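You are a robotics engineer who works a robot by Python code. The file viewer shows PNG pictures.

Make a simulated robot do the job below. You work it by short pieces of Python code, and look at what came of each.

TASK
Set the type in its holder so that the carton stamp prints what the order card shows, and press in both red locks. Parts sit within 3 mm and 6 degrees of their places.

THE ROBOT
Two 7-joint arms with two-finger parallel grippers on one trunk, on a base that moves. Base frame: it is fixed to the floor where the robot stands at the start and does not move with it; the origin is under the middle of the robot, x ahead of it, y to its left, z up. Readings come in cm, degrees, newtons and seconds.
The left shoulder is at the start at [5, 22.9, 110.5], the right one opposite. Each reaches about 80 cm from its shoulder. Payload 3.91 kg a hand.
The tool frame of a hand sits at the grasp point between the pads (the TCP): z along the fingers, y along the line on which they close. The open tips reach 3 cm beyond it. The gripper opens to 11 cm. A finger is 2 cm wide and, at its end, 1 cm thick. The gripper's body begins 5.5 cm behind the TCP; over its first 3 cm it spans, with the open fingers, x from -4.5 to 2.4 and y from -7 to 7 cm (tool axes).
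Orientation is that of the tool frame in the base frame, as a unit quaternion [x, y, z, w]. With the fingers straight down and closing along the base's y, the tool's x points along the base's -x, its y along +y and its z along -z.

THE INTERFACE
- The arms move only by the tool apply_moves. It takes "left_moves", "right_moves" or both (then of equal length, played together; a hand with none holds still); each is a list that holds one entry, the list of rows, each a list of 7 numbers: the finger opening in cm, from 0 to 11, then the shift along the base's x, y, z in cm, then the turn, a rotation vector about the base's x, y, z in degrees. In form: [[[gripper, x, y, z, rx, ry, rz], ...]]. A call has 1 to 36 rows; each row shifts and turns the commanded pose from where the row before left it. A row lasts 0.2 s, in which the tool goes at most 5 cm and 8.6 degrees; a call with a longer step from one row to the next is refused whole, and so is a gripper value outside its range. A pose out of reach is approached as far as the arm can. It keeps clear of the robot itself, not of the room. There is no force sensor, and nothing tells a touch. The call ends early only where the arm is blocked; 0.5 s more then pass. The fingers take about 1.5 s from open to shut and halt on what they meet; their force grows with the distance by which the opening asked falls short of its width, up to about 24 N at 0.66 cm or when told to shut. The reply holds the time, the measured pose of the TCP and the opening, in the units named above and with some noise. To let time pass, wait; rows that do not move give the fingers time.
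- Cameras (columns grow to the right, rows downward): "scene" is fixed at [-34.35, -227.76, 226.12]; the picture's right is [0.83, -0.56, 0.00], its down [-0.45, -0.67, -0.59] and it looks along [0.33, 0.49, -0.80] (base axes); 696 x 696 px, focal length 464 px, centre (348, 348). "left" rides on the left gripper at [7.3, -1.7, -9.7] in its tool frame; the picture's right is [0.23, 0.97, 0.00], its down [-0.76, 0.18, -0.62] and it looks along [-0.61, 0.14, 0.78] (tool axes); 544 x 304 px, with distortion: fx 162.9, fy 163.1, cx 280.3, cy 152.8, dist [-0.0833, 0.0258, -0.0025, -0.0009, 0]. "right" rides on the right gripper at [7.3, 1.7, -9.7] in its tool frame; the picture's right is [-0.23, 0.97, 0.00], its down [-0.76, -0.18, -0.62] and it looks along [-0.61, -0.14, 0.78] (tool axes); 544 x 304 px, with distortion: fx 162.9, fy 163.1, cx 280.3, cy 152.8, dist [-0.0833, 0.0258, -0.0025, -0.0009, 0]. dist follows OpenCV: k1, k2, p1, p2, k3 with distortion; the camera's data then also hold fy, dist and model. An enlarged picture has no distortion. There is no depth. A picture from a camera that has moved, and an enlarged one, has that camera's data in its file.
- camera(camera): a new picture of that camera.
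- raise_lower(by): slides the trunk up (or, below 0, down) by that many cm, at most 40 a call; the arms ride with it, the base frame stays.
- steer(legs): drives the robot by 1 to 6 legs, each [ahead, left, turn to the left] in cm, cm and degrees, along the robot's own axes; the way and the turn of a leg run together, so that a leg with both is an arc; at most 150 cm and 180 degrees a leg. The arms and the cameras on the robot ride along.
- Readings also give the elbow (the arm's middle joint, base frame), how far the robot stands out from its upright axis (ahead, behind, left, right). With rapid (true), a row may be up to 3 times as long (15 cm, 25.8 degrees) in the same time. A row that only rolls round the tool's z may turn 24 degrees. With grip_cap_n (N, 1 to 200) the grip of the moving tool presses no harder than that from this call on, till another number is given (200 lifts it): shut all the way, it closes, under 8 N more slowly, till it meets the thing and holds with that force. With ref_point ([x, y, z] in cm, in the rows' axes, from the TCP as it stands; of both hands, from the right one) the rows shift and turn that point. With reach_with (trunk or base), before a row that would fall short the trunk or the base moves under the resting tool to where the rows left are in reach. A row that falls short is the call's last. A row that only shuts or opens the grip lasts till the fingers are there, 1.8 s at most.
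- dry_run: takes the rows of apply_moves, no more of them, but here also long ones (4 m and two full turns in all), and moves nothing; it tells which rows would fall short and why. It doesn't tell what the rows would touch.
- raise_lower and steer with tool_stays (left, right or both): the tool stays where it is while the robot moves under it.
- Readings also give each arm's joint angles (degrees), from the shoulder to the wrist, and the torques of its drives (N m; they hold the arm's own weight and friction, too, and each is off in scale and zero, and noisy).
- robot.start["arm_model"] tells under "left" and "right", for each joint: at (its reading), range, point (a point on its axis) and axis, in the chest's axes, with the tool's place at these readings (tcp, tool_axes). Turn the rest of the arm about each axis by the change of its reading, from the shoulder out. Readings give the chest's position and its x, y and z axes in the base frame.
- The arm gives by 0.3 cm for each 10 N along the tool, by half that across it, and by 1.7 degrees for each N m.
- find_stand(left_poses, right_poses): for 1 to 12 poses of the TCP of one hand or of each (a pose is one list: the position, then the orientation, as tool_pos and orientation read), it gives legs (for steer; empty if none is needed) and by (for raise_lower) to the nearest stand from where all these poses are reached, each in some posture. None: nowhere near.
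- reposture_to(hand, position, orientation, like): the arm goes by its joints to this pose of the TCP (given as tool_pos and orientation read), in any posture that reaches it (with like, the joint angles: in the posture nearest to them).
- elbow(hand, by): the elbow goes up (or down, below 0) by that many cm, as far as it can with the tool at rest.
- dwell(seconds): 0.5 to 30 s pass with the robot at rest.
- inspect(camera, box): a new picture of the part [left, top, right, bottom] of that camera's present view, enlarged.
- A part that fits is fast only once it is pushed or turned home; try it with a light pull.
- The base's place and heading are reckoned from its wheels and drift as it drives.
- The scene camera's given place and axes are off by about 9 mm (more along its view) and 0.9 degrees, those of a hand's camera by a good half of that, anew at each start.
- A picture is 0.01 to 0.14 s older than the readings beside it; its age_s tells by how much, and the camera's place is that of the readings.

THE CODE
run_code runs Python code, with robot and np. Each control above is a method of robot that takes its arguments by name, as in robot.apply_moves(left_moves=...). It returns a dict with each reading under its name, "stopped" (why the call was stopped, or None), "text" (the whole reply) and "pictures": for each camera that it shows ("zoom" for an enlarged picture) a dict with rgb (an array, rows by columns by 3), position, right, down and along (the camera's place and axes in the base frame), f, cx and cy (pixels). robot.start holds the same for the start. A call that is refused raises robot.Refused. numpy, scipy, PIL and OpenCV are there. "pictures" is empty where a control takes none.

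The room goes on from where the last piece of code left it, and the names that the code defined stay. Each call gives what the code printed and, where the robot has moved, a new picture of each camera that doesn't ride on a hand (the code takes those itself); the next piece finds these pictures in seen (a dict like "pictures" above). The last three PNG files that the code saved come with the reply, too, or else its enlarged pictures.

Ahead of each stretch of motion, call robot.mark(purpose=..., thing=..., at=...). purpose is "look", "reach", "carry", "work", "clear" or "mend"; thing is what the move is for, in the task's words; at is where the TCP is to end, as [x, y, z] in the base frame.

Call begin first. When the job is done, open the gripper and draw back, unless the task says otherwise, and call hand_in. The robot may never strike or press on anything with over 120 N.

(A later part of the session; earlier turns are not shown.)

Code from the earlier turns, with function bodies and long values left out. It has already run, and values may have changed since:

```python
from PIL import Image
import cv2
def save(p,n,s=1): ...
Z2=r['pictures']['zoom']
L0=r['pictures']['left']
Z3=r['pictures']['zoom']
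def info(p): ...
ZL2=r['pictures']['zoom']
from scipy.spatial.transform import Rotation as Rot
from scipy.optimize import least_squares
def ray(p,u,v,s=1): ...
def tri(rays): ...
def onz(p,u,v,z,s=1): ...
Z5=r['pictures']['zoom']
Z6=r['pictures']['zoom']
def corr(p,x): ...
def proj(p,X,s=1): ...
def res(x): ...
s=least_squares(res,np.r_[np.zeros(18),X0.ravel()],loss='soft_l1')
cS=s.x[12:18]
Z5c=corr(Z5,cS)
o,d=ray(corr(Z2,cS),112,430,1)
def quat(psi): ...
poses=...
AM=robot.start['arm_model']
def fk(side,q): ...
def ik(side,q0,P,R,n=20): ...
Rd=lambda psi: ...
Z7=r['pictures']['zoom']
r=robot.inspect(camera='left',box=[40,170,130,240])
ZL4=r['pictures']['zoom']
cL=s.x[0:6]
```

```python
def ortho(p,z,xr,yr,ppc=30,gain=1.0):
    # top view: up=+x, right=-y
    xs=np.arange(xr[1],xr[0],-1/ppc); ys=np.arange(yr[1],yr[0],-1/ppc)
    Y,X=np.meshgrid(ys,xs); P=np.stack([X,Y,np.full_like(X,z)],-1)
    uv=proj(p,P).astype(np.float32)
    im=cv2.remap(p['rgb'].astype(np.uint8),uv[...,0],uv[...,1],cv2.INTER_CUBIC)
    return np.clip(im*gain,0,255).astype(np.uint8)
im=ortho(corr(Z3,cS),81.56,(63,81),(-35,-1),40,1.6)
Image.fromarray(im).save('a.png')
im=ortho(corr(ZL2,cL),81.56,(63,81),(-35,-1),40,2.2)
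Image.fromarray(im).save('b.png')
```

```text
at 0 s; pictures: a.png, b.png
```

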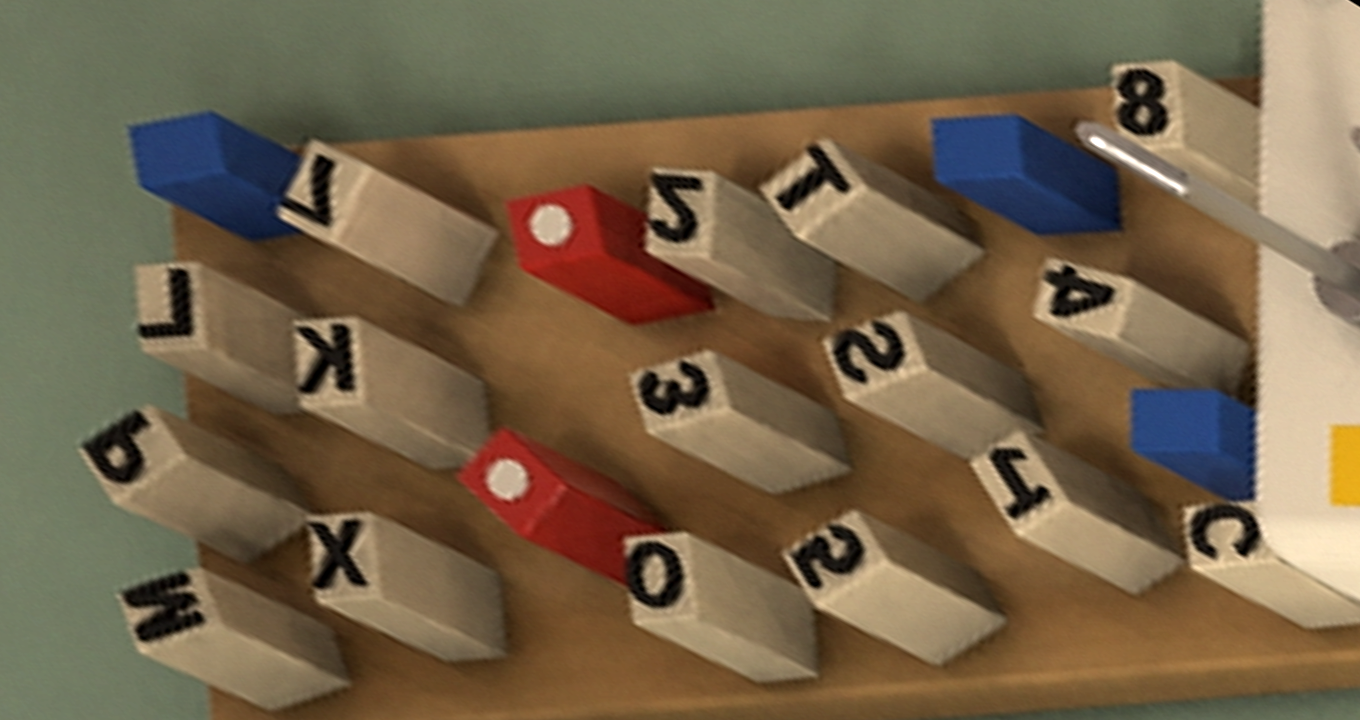

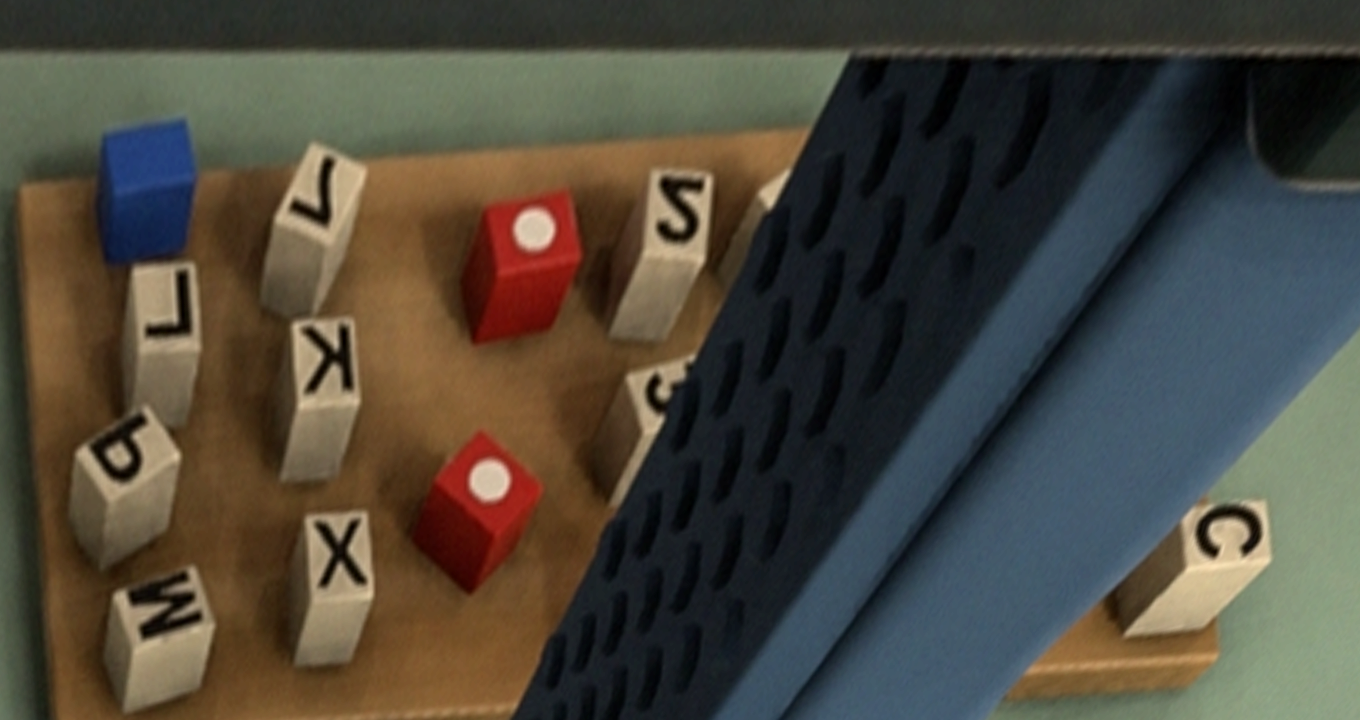

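```python
rng=np.array(AM['right']['range'])
def ik_el(q0,P,R,elz,side='right'):
    def e(q):
        p,Rr,pts=fk(side,q); return np.r_[P-p,20*Rot.from_matrix(R@Rr.T).as_rotvec(),0.3*(pts[3][2]-elz)]
    s_=least_squares(e,q0); return s_.x,s_.cost
def chest(P,psi,base):
    Rz=Rot.from_euler('z',-base[2],degrees=True).as_matrix()
    return Rz@(np.array(P,float)-[base[0],base[1],110.5]),Rd(psi-base[2])
for base in [(13,-10,30),(20,0,0)]:
  Rz=Rot.from_euler('z',base[2],degrees=True).as_matrix()
  for q0 in ([70,30,70,80,-110,-90,0],):
   for elz in (-10,0,8):
    print(base,elz)
    for P,psi in [((70,-19,97),180),((73.4,-5,83),93),((77.4,-5.4,83),180),((57,-42,83),90),((57,-36,88),270),((52.5,-42,83),90),((52.5,-29,83),90),((52.5,-29,88),90),((67.7,-31.6,83),180)]:
        q,c=ik_el(q0,*chest(P,psi,base),elz); print('  ',P,psi,q.round(0),round(c,3),(Rz@fk('right',q)[2][3]+[base[0],base[1],110.5]).round(0))
```

```text
(13, -10, 30) -10
   (70, -19, 97) 180 [  68.  -21.   51.  100.  -72. -122.  -36.] 0.0 [ 48.  -5. 101.]
   (73.4, -5, 83) 93 [ 67. -32.  68.  76. -69. -94.  77.] 0.0 [ 44.  -2. 101.]
   (77.4, -5.4, 83) 180 [ 68. -23.  65.  63. -65. -94.  -5.] 0.0 [ 47.  -5. 100.]
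   (57, -42, 83) 90 [ 72.  -5.  95. 122. -71. -94.   2.] 0.0 [ 54. -12. 100.]
   (57, -36, 88) 270 [  70.  -16.   82.  129.  -76. -103. -171.] 0.0 [ 50.  -7. 100.]
   (52.5, -42, 83) 90 [ 72.  -5.  99. 131. -70. -94.  -6.] 0.0 [ 54. -12. 100.]
   (52.5, -29, 83) 90 [ 68. -35.  91. 139. -68. -94.  17.] 0.0 [ 42.  -1. 101.]
   (52.5, -29, 88) 90 [  67.  -34.   79.  141.  -77. -103.   16.] 0.0 [ 43.  -1. 101.]
   (67.7, -31.6, 83) 180 [ 70. -16.  85. 106. -72. -94. -58.] 0.0 [ 50.  -7. 100.]
(13, -10, 30) 0
   (70, -19, 97) 180 [  89.  -30.   79.  100.  -91. -100.  -40.] 0.0 [ 46.  -2. 110.]
   (73.4, -5, 83) 93 [ 91. -32. 108.  76. -96. -73.  75.] 0.0 [ 45.  -1. 110.]
   (77.4, -5.4, 83) 180 [  91.  -24.  110.   63. -100.  -73.   -8.] 0.0 [ 49.  -3. 111.]
   (57, -42, 83) 90 [ 91.  -1. 108. 122. -81. -74.  -3.] 0.0 [ 56. -13. 110.]
   (57, -36, 88) 270 [  91.  -16.   98.  129.  -85.  -84. -174.] 0.0 [ 52.  -7. 110.]
   (52.5, -42, 83) 90 [ 91.  -0. 110. 131. -78. -74. -12.] 0.0 [ 57. -13. 110.]
   (52.5, -29, 83) 90 [ 92. -31. 113. 139. -74. -75.  11.] 0.0 [ 45.  -1. 110.]
   (52.5, -29, 88) 90 [ 91. -34. 100. 141. -83. -84.  12.] 0.0 [ 44.  -0. 110.]
   (67.7, -31.6, 83) 180 [ 91. -14. 107. 106. -86. -74. -62.] 0.0 [ 52.  -7. 111.]
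(13, -10, 30) 8
   (70, -19, 97) 180 [ 108.  -29.  102.  100. -104.  -84.  -38.] 0.0 [ 45.  -2. 118.]
   (73.4, -5, 83) 93 [ 109.  -21.  142.   76. -124.  -55.   82.] 0.0 [ 48.  -4. 118.]
   (77.4, -5.4, 83) 180 [ 108.   -9.  153.   63. -143.  -54.    5.] 0.0 [ 53.  -9. 118.]
   (57, -42, 83) 90 [107.   6. 117. 122. -90. -57.  -4.] 0.0 [ 57. -17. 118.]
   (57, -36, 88) 270 [ 106.  -12.  110.  129.  -92.  -67. -174.] 0.0 [ 52.  -9. 118.]
   (52.5, -42, 83) 90 [107.   7. 117. 131. -84. -57. -15.] 0.0 [ 57. -17. 118.]
   (52.5, -29, 83) 90 [108. -22. 128. 139. -78. -57.   6.] 0.0 [ 48.  -4. 118.]
   (52.5, -29, 88) 90 [108. -29. 115. 141. -88. -68.  11.] 0.0 [ 45.  -2. 119.]
   (67.7, -31.6, 83) 180 [ 107.   -7.  124.  106. -100.  -56.  -61.] 0.0 [ 54. -11. 119.]
(20, 0, 0) -10
   (70, -19, 97) 180 [  63.  -37.   38.   91.  -66. -123.  -37.] 0.0 [ 48.  -5. 100.]
   (73.4, -5, 83) 93 [ 59. -50.  53.  70. -67. -94.  74.] 0.0 [ 44.  -0. 101.]
   (77.4, -5.4, 83) 180 [ 63. -41.  51.  55. -62. -95.  -6.] 0.0 [ 47.  -4. 101.]
   (57, -42, 83) 90 [ 70. -24.  84. 110. -72. -94.   5.] 0.0 [ 52. -12. 100.]
   (57, -36, 88) 270 [  67.  -33.   71.  118.  -75. -103.  190.] 0.0 [ 50.  -7. 101.]
   (52.5, -42, 83) 90 [ 70. -24.  87. 119. -71. -94.  -3.] 0.0 [ 52. -12. 101.]
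   (52.5, -29, 83) 90 [ 61. -50.  77. 130. -70. -94.  13.] 0.0 [ 44.  -0. 101.]
   (52.5, -29, 88) 90 [  61.  -49.   66.  132.  -77. -103.   12.] 0.0 [ 44.  -1. 101.]
   (67.7, -31.6, 83) 180 [ 67. -34.  74.  94. -71. -94. -57.] 0.0 [ 50.  -7. 101.]
(20, 0, 0) 0
   (70, -19, 97) 180 [  89.  -49.   79.   91.  -90. -101.  -42.] 0.0 [ 47.  -1. 111.]
   (73.4, -5, 83) 93 [ 92. -53. 110.  70. -98. -73.  72.] 0.0 [ 45.   1. 110.]
   (77.4, -5.4, 83) 180 [  92.  -44.  114.   55. -104.  -73.   -9.] 0.0 [ 49.  -3. 110.]
   (57, -42, 83) 90 [ 91. -22. 107. 110. -85. -74.   1.] 0.0 [ 55. -13. 110.]
   (57, -36, 88) 270 [ 91. -35.  97. 118. -87. -83. 187.] 0.0 [ 51.  -7. 111.]
   (52.5, -42, 83) 90 [ 91. -22. 108. 119. -82. -74.  -8.] 0.0 [ 55. -13. 110.]
   (52.5, -29, 83) 90 [ 92. -49. 111. 130. -78. -74.   8.] 0.0 [ 47.  -1. 110.]
   (52.5, -29, 88) 90 [ 91. -51.  99. 132. -85. -84.   9.] 0.0 [ 46.   0. 111.]
   (67.7, -31.6, 83) 180 [ 91. -33. 107.  94. -90. -74. -61.] 0.0 [ 52.  -7. 110.]
(20, 0, 0) 8
   (70, -19, 97) 180 [ 113.  -47.  113.   91. -105.  -84.  -40.] 0.0 [ 46.  -1. 118.]
   (73.4, -5, 83) 93 [ 113.  -39.  156.   70. -132.  -54.   81.] 0.0 [ 48.  -4. 118.]
   (77.4, -5.4, 83) 180 [ 109.  -17.  186.   55. -180.  -53.   19.] 0.0 [ 53. -13. 118.]
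   (57, -42, 83) 90 [107. -14. 125. 110. -97. -56.   1.] 0.0 [ 54. -17. 118.]
   (57, -36, 88) 270 [109. -30. 118. 118. -97. -67. 187.] 0.0 [ 51.  -9. 118.]
   (52.5, -42, 83) 90 [107. -14. 124. 119. -92. -57.  -9.] 0.0 [ 54. -17. 118.]
   (52.5, -29, 83) 90 [112. -40. 134. 130. -85. -57.   5.] 0.0 [ 48.  -4. 118.]
   (52.5, -29, 88) 90 [113. -46. 123. 132. -91. -67.   8.] 0.0 [ 46.  -2. 118.]
   (67.7, -31.6, 83) 180 [ 109.  -24.  133.   94. -108.  -55.  -58.] 0.0 [ 53. -11. 118.]
at 0 s; pictures: none, as the robot has not moved
```

```python
for base in [(13,-10,30),(20,0,0)]:
  Rz=Rot.from_euler('z',base[2],degrees=True).as_matrix()
  for q0 in ([50,45,-60,90,90,-90,0],):
   for elz in (-14,-6,4):
    print(base,elz)
    for P,psi in [((70,-19,97),180),((73.4,-5,83),93),((77.4,-5.4,83),180),((57,-42,83),90),((57,-36,88),270),((52.5,-42,83),90),((52.5,-29,83),90),((52.5,-29,88),90),((67.7,-31.6,83),180)]:
        q,c=ik_el(q0,*chest(P,psi,base),elz); print('  ',P,psi,q.round(0),round(c,3),(Rz@fk('right',q)[2][3]+[base[0],base[1],110.5]).round(0))
```

```text
(13, -10, 30) -14
   (70, -19, 97) 180 [  48.   43.  -14.  100.   59. -133.   53.] 0.0 [ 55. -36.  97.]
   (73.4, -5, 83) 93 [  56.   33.  -47.   76.   56. -103.  145.] 0.0 [ 56. -29.  97.]
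   (77.4, -5.4, 83) 180 [  57.   27.  -39.   63.   48. -103.   48.] 0.0 [ 56. -26.  96.]
   (57, -42, 83) 90 [ 135.  130. -129.  122.   66. -102.  120.] 0.0 [ 30. -55.  97.]
   (57, -36, 88) 270 [ -34.   57.   45.  129.   72. -112.  -46.] 0.0 [ 36. -54.  97.]
   (52.5, -42, 83) 90 [ 128.  137. -125.  131.   65. -102.  119.] 0.0 [ 26. -55.  96.]
   (52.5, -29, 83) 90 [ 148.  121. -156.  139.   64. -102.  151.] 0.0 [ 37. -54.  97.]
   (52.5, -29, 88) 90 [ 155.  120. -150.  141.   73. -112.  154.] 0.0 [ 38. -53.  97.]
   (67.7, -31.6, 83) 180 [   1.   63.    4.  106.   65. -102.   42.] 0.0 [ 45. -50.  97.]
(13, -10, 30) -6
   (70, -19, 97) 180 [  64.   61.  -45.  100.   80. -113.   62.] 0.0 [ 55. -43. 105.]
   (73.4, -5, 83) 93 [ 75.  40. -82.  76.  80. -86. 152.] 0.0 [ 59. -31. 105.]
   (77.4, -5.4, 83) 180 [ 76.  36. -80.  63.  79. -86.  56.] 0.0 [ 59. -29. 105.]
   (57, -42, 83) 90 [ 111.  120. -120.  122.   75.  -86.  125.] 0.0 [ 31. -58. 104.]
   (57, -36, 88) 270 [ 119.  113. -119.  129.   80.  -95.  -42.] 0.0 [ 36. -57. 104.]
   (52.5, -42, 83) 90 [ 107.  128. -117.  131.   73.  -86.  125.] 0.0 [ 27. -58. 104.]
   (52.5, -29, 83) 90 [ 128.  107. -144.  139.   70.  -87.  158.] 0.0 [ 39. -56. 105.]
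   (52.5, -29, 88) 90 [ 129.  107. -133.  141.   79.  -96.  158.] 0.0 [ 39. -56. 104.]
   (67.7, -31.6, 83) 180 [  5.  79. -12. 106.  78. -86.  48.] 0.0 [ 46. -52. 105.]
(13, -10, 30) 4
   (70, -19, 97) 180 [ 108.   67. -103.  100.   98.  -92.   62.] 0.0 [ 54. -45. 114.]
   (73.4, -5, 83) 93 [ 101.   35. -126.   76.  108.  -64.  151.] 0.0 [ 60. -29. 114.]
   (77.4, -5.4, 83) 180 [ 101.   30. -132.   63.  117.  -64.   53.] 0.0 [ 60. -26. 114.]
   (57, -42, 83) 90 [ 68. 114. -93. 122.  85. -66. 129.] 0.0 [ 35. -58. 114.]
   (57, -36, 88) 270 [ 66. 110. -79. 129.  89. -76. -40.] 0.0 [ 37. -57. 114.]
   (52.5, -42, 83) 90 [ 73. 122. -99. 131.  81. -66. 130.] 0.0 [ 30. -58. 114.]
   (52.5, -29, 83) 90 [ 33. 101. -59. 139.  76. -66. 164.] 0.0 [ 43. -55. 114.]
   (52.5, -29, 88) 90 [ 52. 103. -65. 141.  85. -76. 160.] 0.0 [ 41. -56. 114.]
   (67.7, -31.6, 83) 180 [ 145.   79. -168.  106.   93.  -65.   49.] 0.0 [ 48. -51. 115.]
(20, 0, 0) -14
   (70, -19, 97) 180 [  58.   19.  -28.   91.   49. -133.   38.] 0.0 [ 51. -32.  96.]
   (73.4, -5, 83) 93 [  61.    9.  -57.   70.   53. -103.  135.] 0.0 [ 53. -26.  96.]
   (77.4, -5.4, 83) 180 [  61.    0.  -44.   55.   39. -104.   36.] 0.0 [ 53. -22.  96.]
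   (57, -42, 83) 90 [   7.   63.   -4.  110.   65. -102.  110.] 0.0 [ 29. -50.  97.]
   (57, -36, 88) 270 [  21.   60.  -12.  118.   69. -112.  -57.] 0.0 [ 32. -50.  97.]
   (52.5, -42, 83) 90 [ -11.   63.   12.  119.   66. -102.  111.] 0.0 [ 24. -51.  97.]
   (52.5, -29, 83) 90 [  18.   62.  -27.  130.   66. -102.  138.] 0.0 [ 32. -50.  97.]
   (52.5, -29, 88) 90 [  23.   60.  -21.  132.   72. -112.  140.] 0.0 [ 33. -49.  97.]
   (67.7, -31.6, 83) 180 [  46.   48.  -42.   94.   63. -102.   31.] 0.0 [ 41. -45.  97.]
(20, 0, 0) -6
   (70, -19, 97) 180 [  75.   35.  -57.   91.   77. -113.   50.] 0.0 [ 51. -39. 105.]
   (73.4, -5, 83) 93 [ 79.  14. -87.  70.  80. -86. 143.] 0.0 [ 55. -29. 104.]
   (77.4, -5.4, 83) 180 [ 79.   9. -85.  55.  79. -86.  46.] 0.0 [ 55. -26. 105.]
   (57, -42, 83) 90 [ 21.  79. -30. 110.  77. -86. 115.] 0.0 [ 29. -53. 104.]
   (57, -36, 88) 270 [ 40.  75. -41. 118.  80. -95. -53.] 0.0 [ 32. -53. 104.]
   (52.5, -42, 83) 90 [ 159.  101. -169.  119.   76.  -86.  116.] 0.0 [ 25. -53. 105.]
   (52.5, -29, 83) 90 [ 50.  74. -65. 130.  73. -86. 144.] 0.0 [ 34. -52. 105.]
   (52.5, -29, 88) 90 [ 48.  73. -52. 132.  80. -95. 144.] 0.0 [ 34. -52. 105.]
   (67.7, -31.6, 83) 180 [ 70.  57. -78.  94.  79. -86.  37.] 0.0 [ 43. -48. 105.]
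(20, 0, 0) 4
   (70, -19, 97) 180 [ 99.  40. -93.  91.  97. -92.  51.] 0.0 [ 50. -41. 115.]
   (73.4, -5, 83) 93 [  99.    8. -124.   70.  112.  -64.  140.] 0.0 [ 56. -26. 115.]
   (77.4, -5.4, 83) 180 [ 100.    1. -133.   55.  126.  -63.   41.] 0.0 [ 56. -22. 114.]
   (57, -42, 83) 90 [ 133.   77. -155.  110.   91.  -65.  118.] 0.0 [ 32. -53. 114.]
   (57, -36, 88) 270 [ 126.   76. -137.  118.   92.  -75.  -51.] 0.0 [ 33. -53. 115.]
   (52.5, -42, 83) 90 [-11.  99. -12. 119.  87. -66. 119.] 0.0 [ 28. -54. 114.]
   (52.5, -29, 83) 90 [ 116.   69. -138.  130.   81.  -66.  149.] 0.0 [ 37. -51. 114.]
   (52.5, -29, 88) 90 [ 119.   73. -130.  132.   88.  -76.  146.] 0.0 [ 35. -52. 115.]
   (67.7, -31.6, 83) 180 [ 105.   52. -127.   94.   98.  -65.   37.] 0.0 [ 45. -47. 114.]
at 0 s; pictures: none, as the robot has not moved
```

```python
def chest(P,psi,base):
    Rz=Rot.from_euler('z',-base[2],degrees=True).as_matrix()
    return Rz@(np.array(P,float)-[base[0],base[1],110.5+base[3]]),Rd(psi-base[2])
for base in [(23,0,0,11),(22,2,0,12)]:
  Rz=Rot.from_euler('z',base[2],degrees=True).as_matrix()
  for q0 in ([50,45,-60,90,90,-90,0],):
   for elz in (-20,-12):
    print(base,elz)
    for P,psi in [((70,-19,97),180),((73.4,-5,83),93),((77.4,-5.4,83),180),((57,-42,83),90),((57,-36,88),270),((52.5,-42,83),90),((52.5,-29,83),90),((52.5,-29,88),90),((67.7,-31.6,83),180)]:
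        q,c=ik_el(q0,*chest(P,psi,base),elz); print('  ',P,psi,q.round(0),round(c,3),(Rz@fk('right',q)[2][3]+[base[0],base[1],110.5+base[3]]).round(0))
# reposture path before the drive, trunk +11
base=(23,0,0,11)
q1,c=ik_el([50,45,-60,90,90,-90,0],*chest((71,-19,97),180,base),-13); print(q1.round(1))
q0=np.array(AM['right']['at'])
for t in np.linspace(0,1,11):
    p,R,pts=fk('right',q0+(q1-q0)*t); print(round(t,1),(p+[0,0,121.5]).round(0),R[:,2].round(1),(pts[3]+[0,0,121.5]).round(0))
```

```text
(23, 0, 0, 11) -20
   (70, -19, 97) 180 [  43.   24.  -32.   99.   46. -122.   39.] 0.0 [ 49. -35. 102.]
   (73.4, -5, 83) 93 [ 48.   8. -57.  69.  42. -94. 133.] 0.0 [ 52. -26. 102.]
   (77.4, -5.4, 83) 180 [ 47.  -1. -40.  55.  28. -94.  33.] 0.0 [ 52. -21. 102.]
   (57, -42, 83) 90 [ -8.  50.   1. 106.  50. -93. 102.] 0.0 [ 27. -47. 101.]
   (57, -36, 88) 270 [  -2.   50.   -4.  118.   52. -103.  -66.] 0.0 [ 29. -47. 102.]
   (52.5, -42, 83) 90 [-20.  48.  11. 114.  48. -94. 101.] 0.0 [ 23. -46. 102.]
   (52.5, -29, 83) 90 [ -5.  51. -20. 125.  44. -94. 129.] 0.0 [ 28. -47. 101.]
   (52.5, -29, 88) 90 [  -3.   51.  -14.  131.   49. -103.  130.] 0.0 [ 29. -47. 102.]
   (67.7, -31.6, 83) 180 [ 27.  43. -34.  93.  50. -93.  26.] 0.0 [ 40. -43. 102.]
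(23, 0, 0, 11) -12
   (70, -19, 97) 180 [  59.   38.  -59.   99.   68. -104.   52.] 0.0 [ 50. -41. 109.]
   (73.4, -5, 83) 93 [ 67.  14. -90.  69.  71. -77. 144.] 0.0 [ 56. -28. 110.]
   (77.4, -5.4, 83) 180 [ 67.   9. -87.  55.  71. -77.  48.] 0.0 [ 57. -26. 110.]
   (57, -42, 83) 90 [ -2.  69. -19. 106.  63. -77. 113.] 0.0 [ 29. -52. 109.]
   (57, -36, 88) 270 [  7.  68. -23. 118.  63. -87. -56.] 0.0 [ 31. -51. 110.]
   (52.5, -42, 83) 90 [-24.  67.   0. 114.  60. -77. 112.] 0.0 [ 25. -51. 110.]
   (52.5, -29, 83) 90 [ 19.  68. -53. 125.  54. -78. 142.] 0.0 [ 33. -51. 110.]
   (52.5, -29, 88) 90 [ 13.  68. -38. 131.  59. -87. 141.] 0.0 [ 32. -51. 110.]
   (67.7, -31.6, 83) 180 [ 50.  55. -70.  93.  67. -77.  36.] 0.0 [ 43. -47. 110.]
(22, 2, 0, 12) -20
   (70, -19, 97) 180 [  42.   25.  -30.   97.   45. -119.   35.] 0.0 [ 47. -33. 103.]
   (73.4, -5, 83) 93 [ 48.  10. -56.  67.  42. -92. 130.] 0.0 [ 51. -24. 103.]
   (77.4, -5.4, 83) 180 [ 47.  -1. -37.  52.  26. -92.  29.] 0.0 [ 51. -19. 103.]
   (57, -42, 83) 90 [ -6.  50.   0. 101.  50. -92.  98.] 0.0 [ 27. -45. 103.]
   (57, -36, 88) 270 [  -1.   50.   -3.  113.   51. -101.  -70.] 0.0 [ 29. -45. 102.]
   (52.5, -42, 83) 90 [-18.  48.  10. 108.  49. -92.  97.] 0.0 [ 23. -44. 103.]
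   (52.5, -29, 83) 90 [ -6.  51. -18. 121.  45. -92. 124.] 0.0 [ 27. -45. 103.]
   (52.5, -29, 88) 90 [  -5.   51.  -11.  127.   49. -101.  125.] 0.0 [ 27. -45. 103.]
   (67.7, -31.6, 83) 180 [ 27.  43. -33.  88.  49. -92.  22.] 0.0 [ 39. -41. 103.]
(22, 2, 0, 12) -12
   (70, -19, 97) 180 [  59.   40.  -58.   97.   67. -102.   48.] 0.0 [ 49. -40. 111.]
   (73.4, -5, 83) 93 [ 67.  15. -91.  67.  72. -75. 141.] 0.0 [ 55. -27. 111.]
   (77.4, -5.4, 83) 180 [ 67.  10. -88.  52.  73. -75.  44.] 0.0 [ 55. -24. 110.]
   (57, -42, 83) 90 [  1.  69. -22. 101.  64. -75. 109.] 0.0 [ 29. -49. 111.]
   (57, -36, 88) 270 [  7.  68. -23. 113.  64. -85. -60.] 0.0 [ 30. -49. 111.]
   (52.5, -42, 83) 90 [-21.  67.  -2. 108.  61. -75. 108.] 0.0 [ 25. -49. 111.]
   (52.5, -29, 83) 90 [ 16.  68. -49. 121.  55. -76. 138.] 0.0 [ 32. -49. 111.]
   (52.5, -29, 88) 90 [  9.  68. -33. 127.  59. -85. 136.] 0.0 [ 31. -49. 111.]
   (67.7, -31.6, 83) 180 [ 50.  55. -71.  88.  68. -75.  32.] 0.0 [ 42. -45. 111.]
[  57.6   36.   -54.9   96.7   65.1 -106.1   49.1]
0.0 [ 31. -28. 114.] [ 0.  0. -1.] [  9. -48. 140.]
0.1 [ 35. -24. 116.] [ 0.2  0.5 -0.9] [  7. -50. 136.]
0.2 [ 40. -23. 121.] [ 0.4  0.7 -0.5] [  6. -52. 131.]
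0.3 [ 45. -26. 126.] [ 0.7  0.7 -0.1] [  6. -54. 126.]
0.4 [ 50. -32. 128.] [0.9 0.5 0.1] [  7. -54. 122.]
0.5 [ 55. -38. 125.] [1.  0.2 0.1] [  9. -53. 117.]
0.6 [ 58. -40. 118.] [ 1.  -0.  -0.1] [ 12. -52. 114.]
0.7 [ 59. -38. 110.] [ 0.9 -0.1 -0.4] [ 16. -50. 111.]
0.8 [ 58. -32. 102.] [ 0.7 -0.  -0.7] [ 20. -47. 109.]
0.9 [ 54. -25.  98.] [ 0.4  0.  -0.9] [ 24. -44. 108.]
1.0 [ 48. -19.  97.] [ 0.  0. -1.] [ 28. -40. 109.]
at 0 s; pictures: none, as the robot has not moved
```

```python
LOG=[]
def shot(r,boxes=(),tag=''):
    out=[]
    for b in boxes:
        rr=robot.inspect(camera='right',box=list(b)); p=rr['pictures']['zoom']; out.append(p)
    return out
robot.mark(purpose='reach',thing='type L',at=[68,-19,97])
r=robot.raise_lower(by=11); print(r['text'])
q1,c=ik_el([50,45,-60,90,90,-90,0],*chest((68,-19,97),180,(23,0,0,11)),-14); print(q1.round(1))
r=robot.reposture_to(hand='right',position=[45,-19,97],orientation=[0,1,0,0],like=[float(v) for v in q1]); print(r['text'])
rb=robot.camera(camera='right'); RB=rb['pictures']['right']; save(RB,'a.png',2); print(rb['text']); print(info(RB))
```

```text
time_s: 1.9
left_tool_pos: [41.65, 2.89, 123.27]
left_orientation: [0.0, 1.0, -0.001, 0.0]
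left_grip_width: 11.01
left_joint angles: [117.2, 18.0, -87.0, 88.5, -64.0, 101.4, -106.0]
left_joint torques: [13.23, 0.68, 6.28, -3.1, 0.1, 0.16, -0.08]
left_elbow: [31.93, 30.64, 135.31]
right_tool_pos: [30.83, -28.03, 113.52]
right_orientation: [0.001, 1.0, 0.002, 0.0]
right_grip_width: 11.01
right_joint angles: [-7.2, 125.8, 19.4, 131.9, -56.4, 74.0, -134.5]
right_joint torques: [6.17, 6.31, 4.16, -3.23, 0.1, 0.12, -0.02]
right_elbow: [9.21, -47.83, 139.83]
trunk travel left (down, up): [-43.5, 6.8]
robot x, y, heading: [0.05, 0.27, -0.2]
stands out: [46.1, 29.5, 36.4, 55.1]
chest position: [0.02, -0.01, 121.55]
chest axes: [[1.0, 0.0, -0.0002], [0.0, 1.0, 0.0001], [0.0002, -0.0001, 1.0]]
[  53.8   38.2  -52.5  104.4   65.1 -108.1   52.8]
Traceback (most recent call last):
  File "code14", line 11, in <module>
    r=robot.reposture_to(hand='right',position=[45,-19,97],orientation=[0,1,0,0],like=[float(v) for v in q1]); print(r['text'])
Refused: it found no way there; nothing moved
at 2 s; pictures: scene
```

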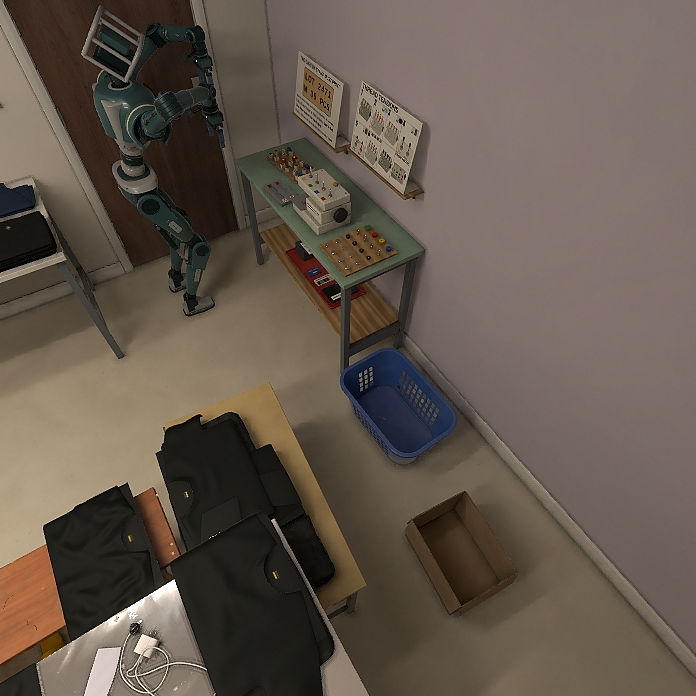

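```python
q0=np.array([-7.2,125.8,19.4,131.9,-56.4,74.0,-134.5])
def dev(qa,qb):
    ps_=np.array([fk('right',qa+(qb-qa)*t)[0] for t in np.linspace(0,1,21)])
    a,b=ps_[0],ps_[-1]; t=np.clip((ps_-a)@(b-a)/((b-a)@(b-a)),0,1)
    return np.linalg.norm(ps_-a-t[:,None]*(b-a),axis=1).max(), min(a[2],b[2])-ps_[:,2].min()
out=[]
for x in (66,72):
 for y in (-15,-22,-28):
  for z in (92,97):
   for psi in (180,220,130):
    for elz in (-18,-12,-6,0,5):
     q,c=ik_el([50,45,-60,90,90,-90,0],*chest((x,y,z),psi,(23,0,0,11)),elz)
     if c<1e-3 and np.all(q>rng[:,0]+3) and np.all(q<rng[:,1]-3): out.append((dev(q0,q),(x,y,z,psi,elz),q.round(0)))
out.sort(key=lambda o:o[0][0])
for o in out[:8]: print(o)
for t in (0.4,0.5,0.6):
    qm=q0+(q1-q0)*t; print(t,qm.round(0),dev(q0,qm),dev(qm,q1))
```

```text
((np.float64(18.093184433353457), np.float64(0.0)), (66, -28, 92, 220, 5), array([ 108.,   52., -134.,  106.,   93.,  -59.,   10.]))
((np.float64(18.093600854909127), np.float64(0.0)), (66, -28, 92, 180, 5), array([ 108.,   52., -134.,  106.,   93.,  -59.,   50.]))
((np.float64(18.094019189959575), np.float64(0.0)), (66, -28, 92, 130, 5), array([ 108.,   52., -134.,  106.,   93.,  -59.,  100.]))
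((np.float64(18.342220149869004), np.float64(0.0)), (66, -22, 92, 220, 5), array([ 105.,   43., -130.,  107.,   93.,  -59.,   19.]))
((np.float64(18.34262384079815), np.float64(0.0)), (66, -22, 92, 180, 5), array([ 105.,   43., -130.,  107.,   93.,  -59.,   59.]))
((np.float64(18.342973626245712), np.float64(0.0)), (66, -22, 92, 130, 5), array([ 105.,   43., -130.,  107.,   93.,  -59.,  109.]))
((np.float64(18.430997531878013), np.float64(0.5979418009427349)), (72, -28, 92, 220, 5), array([ 106.,   43., -133.,   91.,  102.,  -58.,    0.]))
((np.float64(18.431362291437306), np.float64(0.5981083540241059)), (72, -28, 92, 180, 5), array([ 106.,   43., -133.,   91.,  102.,  -58.,   40.]))
0.4 [ 17.  91.  -9. 121.  -8.   1. -60.] (np.float64(7.099542254221168), np.float64(0.0)) (np.float64(15.296089067547522), np.float64(0.03081712724029373))
0.5 [ 23.  82. -17. 118.   4. -17. -41.] (np.float64(9.960279723547186), np.float64(0.0)) (np.float64(11.02862110340687), np.float64(0.04621137562573807))
0.6 [ 29.  73. -24. 115.  17. -35. -22.] (np.float64(13.073568628862265), np.float64(0.0)) (np.float64(7.251477593250692), np.float64(0.0533052207752398))
at 2 s; pictures: none, as the robot has not moved
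```

```python
qm=q0+(q1-q0)*0.55
p,R,pts=fk('right',qm); pm=p+[0,0,121.55]; print(qm.round(0),pm.round(1),R[:,2].round(2))
r=robot.reposture_to(hand='right',position=[float(v) for v in pm],orientation=[float(v) for v in Rot.from_matrix(R).as_quat()],like=[float(v) for v in qm]); print(r['right_joint angles'],r['right_tool_pos'],r['stopped'])
r=robot.reposture_to(hand='right',position=[45,-19,97],orientation=[0,1,0,0],like=[float(v) for v in q1]); print(r['text'])
rb=robot.camera(camera='right'); RB=rb['pictures']['right']; save(RB,'a.png',2); print(rb.keys()); print(info(RB))
```

```text
[ 26.  78. -20. 117.  10. -26. -31.] [ 55.1 -37.5 122. ] [0.99 0.11 0.04]
[51.0, 83.6, -49.6, 116.6, -1.3, -25.1, -13.7] [55.14, -37.55, 122.03] None
time_s: 7.2
left_tool_pos: [41.61, 2.87, 123.31]
left_orientation: [0.0, 1.0, -0.001, 0.0]
left_grip_width: 11.01
left_joint angles: [117.2, 18.0, -87.0, 88.5, -64.0, 101.4, -106.0]
left_joint torques: [12.17, 1.65, 6.03, -3.01, 0.09, 0.08, 0.03]
left_elbow: [31.76, 30.76, 135.32]
right_tool_pos: [44.81, -18.92, 97.05]
right_orientation: [0.0, 1.0, -0.001, 0.001]
right_grip_width: 11.01
right_joint angles: [55.0, 39.2, -54.5, 104.8, 66.3, -106.6, 53.6]
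right_joint torques: [11.68, 1.89, 5.22, 1.97, 0.0, 0.09, -0.05]
right_elbow: [26.23, -41.21, 108.28]
trunk travel left (down, up): [-43.5, 6.8]
robot x, y, heading: [0.05, 0.27, -0.2]
stands out: [49.6, 29.5, 36.4, 48.5]
chest position: [0.06, -0.03, 121.5]
chest axes: [[1.0, 0.0, 0.0], [0.0, 1.0, 0.0], [0.0, 0.0, 1.0]]
dict_keys(['stopped', 'text', 'taken', 'pictures'])
({'position': [37.51, -17.44, 106.68], 'right': [0.2272, 0.9739, 0.0002], 'down': [0.7595, -0.1773, 0.6259], 'along': [0.6095, -0.142, -0.7799], 'f': 162.9, 'cx': 280.3, 'cy': 152.8, 'fy': 163.1, 'dist': [-0.0833, 0.0258, -0.0025, -0.0009, 0.0], 'model': 'radial', 'age_s': 0.026}, (304, 544, 3))
at 7 s; pictures: scene, a.png
```

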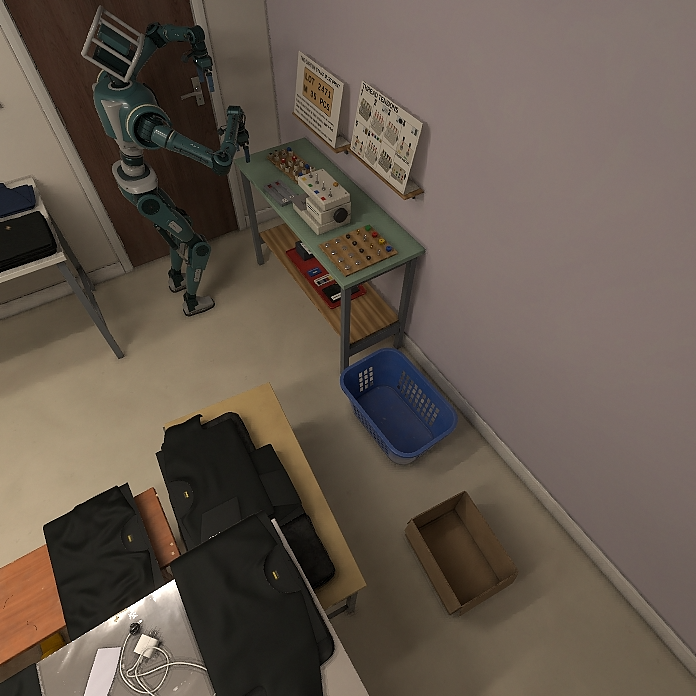

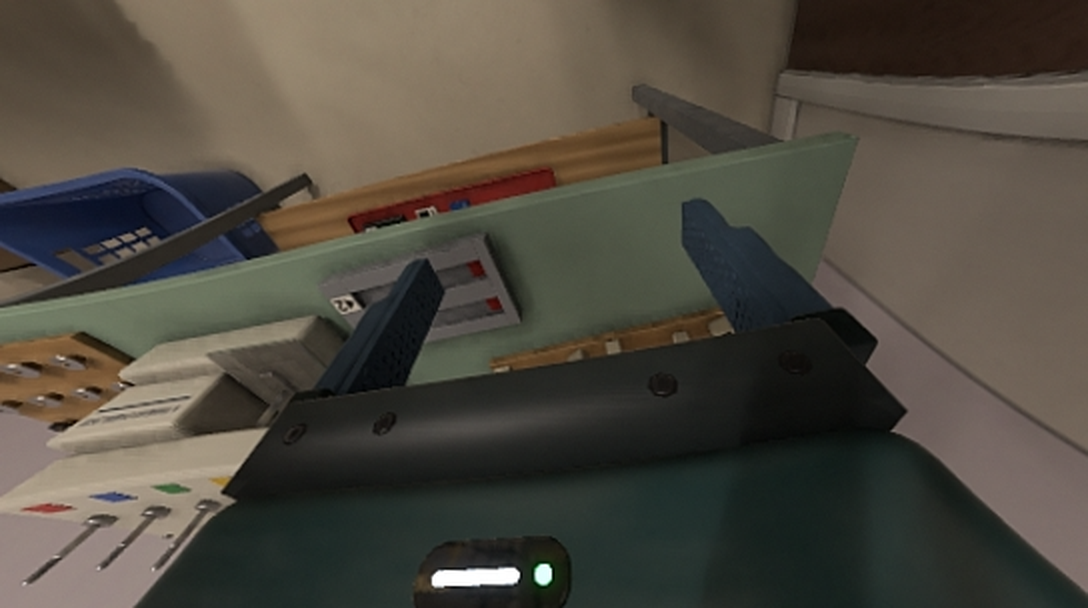

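```python
def zoom(box,cam='right'):
    return robot.inspect(camera=cam,box=[int(v) for v in box])['pictures']['zoom']
stB=r
ZB1=zoom([150,105,270,180]); ZB2=zoom([175,115,266,166]); ZB3=zoom([310,85,401,136])
save(ZB2,'b.png',2); save(ZB3,'c.png',2)
r=robot.steer(legs=[[23,0,0]]); print(r['text']); stC=r
RC=robot.camera(camera='right')['pictures']['right']; save(RC,'a.png',2); print(info(RC))
```

```text
time_s: 13.3
left_tool_pos: [62.07, 2.98, 123.26]
left_orientation: [0.0, 1.0, -0.001, 0.0]
left_grip_width: 11.01
left_joint angles: [117.2, 18.0, -87.0, 88.5, -64.0, 101.4, -106.0]
left_joint torques: [12.46, 1.36, 6.06, -2.63, 0.01, -0.01, 0.0]
left_elbow: [52.18, 30.69, 135.32]
right_tool_pos: [65.52, -19.02, 96.99]
right_orientation: [0.0, 1.0, 0.0, 0.0]
right_grip_width: 11.01
right_joint angles: [55.1, 39.2, -54.5, 104.5, 66.3, -106.6, 53.4]
right_joint torques: [12.07, 1.72, 5.05, 1.9, -0.01, -0.03, 0.03]
right_elbow: [46.84, -41.2, 108.16]
trunk travel left (down, up): [-43.6, 6.7]
robot x, y, heading: [20.36, -0.06, 0.2]
stands out: [49.7, 29.5, 36.4, 48.5]
chest position: [20.49, 0.11, 121.53]
chest axes: [[1.0, 0.0007, 0.0], [-0.0007, 1.0, 0.0], [0.0, 0.0, 1.0]]
stopped in leg 1: the robot was blocked (the scanner: something stands in the base's way); the commanded pose is now the measured one
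({'position': [58.19, -17.5, 106.61], 'right': [0.2284, 0.9735, 0.0016], 'down': [0.7605, -0.1794, 0.6241], 'along': [0.6078, -0.1414, -0.7814], 'f': 162.9, 'cx': 280.3, 'cy': 152.8, 'fy': 163.1, 'dist': [-0.0833, 0.0258, -0.0025, -0.0009, 0.0], 'model': 'radial', 'age_s': 0.043}, (304, 544, 3))
at 13 s; pictures: scene, b.png, c.png, a.png
```

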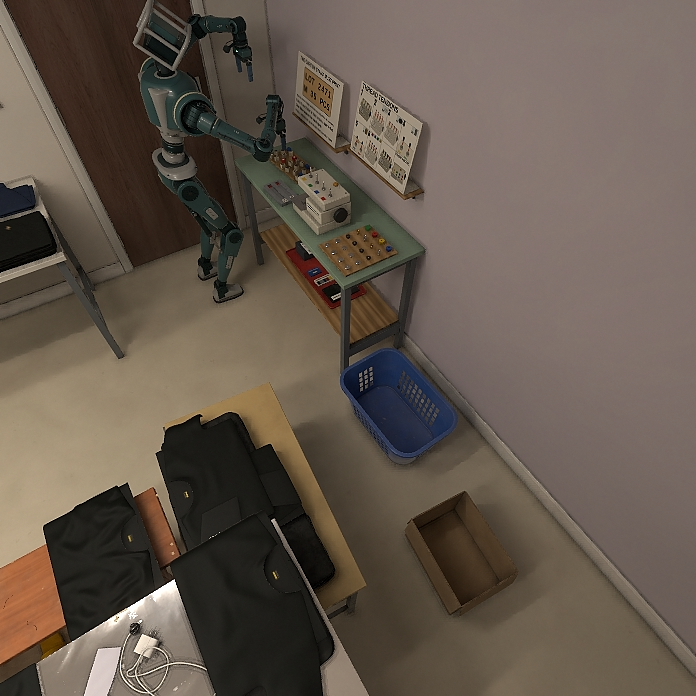

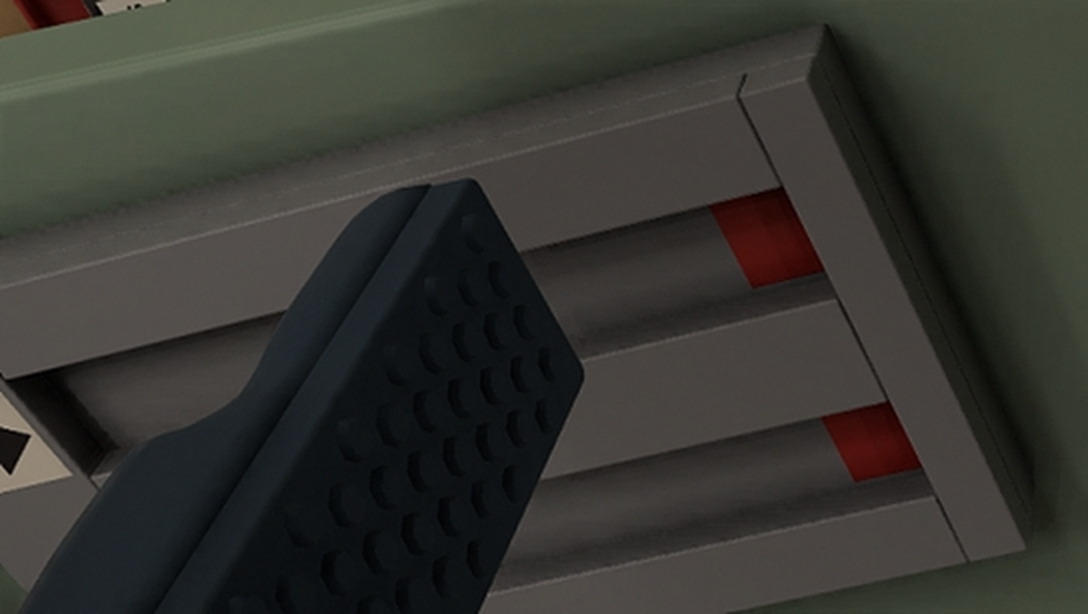

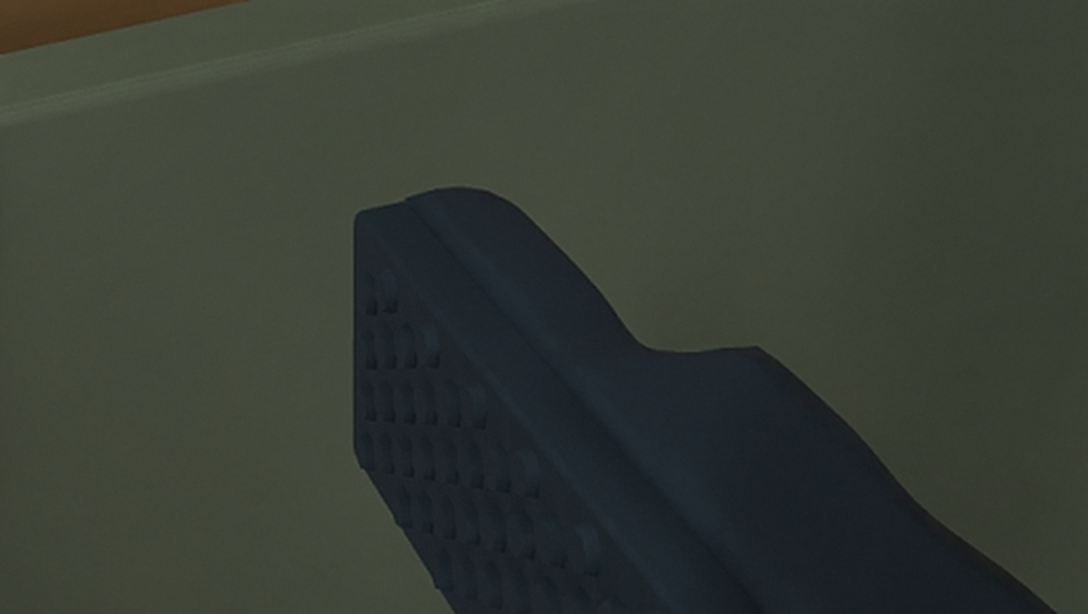

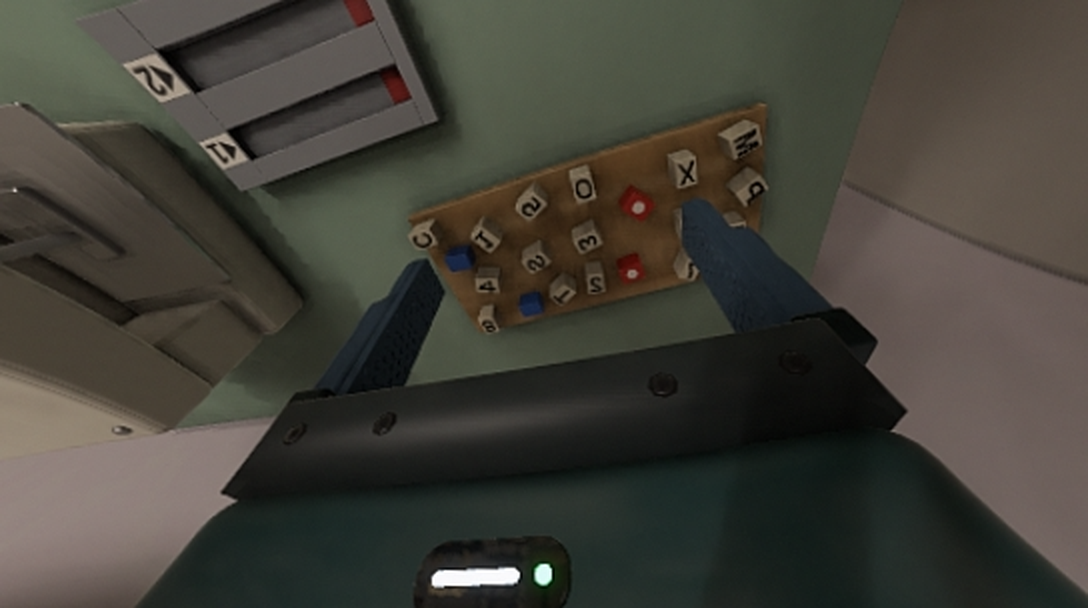

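```python
ZC=[zoom(b) for b in ([195,95,295,170],[250,75,350,150],[320,45,410,115],[30,0,140,100],[120,0,230,80])]
for p in ZC: print(info(p))
ZCall=zoom([195,45,395,172]); ZCh=zoom([30,0,230,100]); ZCm=zoom([0,45,165,230])
def mosaic(ps_,z,xr,yr,ppc=40,gain=1.5):
    xs=np.arange(xr[1],xr[0],-1/ppc); ys=np.arange(yr[1],yr[0],-1/ppc)
    Y,X=np.meshgrid(ys,xs); P=np.stack([X,Y,np.full_like(X,z)],-1)
    out=np.zeros(X.shape+(3,),np.float32); best=np.zeros(X.shape)
    for p in ps_:
        uv=proj(p,P).astype(np.float32); h,w=p['rgb'].shape[:2]
        ok=(uv[...,0]>=1)&(uv[...,0]<=w-2)&(uv[...,1]>=1)&(uv[...,1]<=h-2)&(((P-p['position'])@p['along'])>0)&(p['f']>best)
        im=cv2.remap(p['rgb'].astype(np.uint8),uv[...,0],uv[...,1],cv2.INTER_CUBIC)
        out[ok]=im[ok]; best[ok]=p['f']
    return np.clip(out*gain,0,255).astype(np.uint8)
Image.fromarray(mosaic(ZC[:3]+[ZCall],81.56,(63,81),(-35,-1))).save('a.png')
Image.fromarray(mosaic(ZC[3:]+[ZCh],80.04,(48,62),(-48,-25),60)).save('b.png')
save(ZCm,'c.png',2)
```

```text
({'position': [58.19, -17.5, 106.61], 'right': [0.2284, 0.9735, 0.0016], 'down': [0.7605, -0.1794, 0.6241], 'along': [0.6078, -0.1414, -0.7814], 'f': 651.4, 'cx': 417.4, 'cy': 236.6, 'age_s': 0.043}, (307, 544, 3))
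({'position': [58.19, -17.5, 106.61], 'right': [0.2284, 0.9735, 0.0016], 'down': [0.7605, -0.1794, 0.6241], 'along': [0.6078, -0.1414, -0.7814], 'f': 649.4, 'cx': 190.0, 'cy': 318.3, 'age_s': 0.043}, (307, 544, 3))
({'position': [58.19, -17.5, 106.61], 'right': [0.2284, 0.9735, 0.0016], 'down': [0.7605, -0.1794, 0.6241], 'along': [0.6078, -0.1414, -0.7814], 'f': 658.1, 'cx': -88.4, 'cy': 460.9, 'age_s': 0.043}, (307, 544, 3))
({'position': [58.19, -17.5, 106.61], 'right': [0.2284, 0.9735, 0.0016], 'down': [0.7605, -0.1794, 0.6241], 'along': [0.6078, -0.1414, -0.7814], 'f': 464.1, 'cx': 851.6, 'cy': 459.7, 'age_s': 0.043}, (307, 544, 3))
({'position': [58.19, -17.5, 106.61], 'right': [0.2284, 0.9735, 0.0016], 'down': [0.7605, -0.1794, 0.6241], 'along': [0.6078, -0.1414, -0.7814], 'f': 570.4, 'cx': 660.3, 'cy': 566.3, 'age_s': 0.043}, (307, 544, 3))
at 13 s; pictures: a.png, b.png, c.png
```

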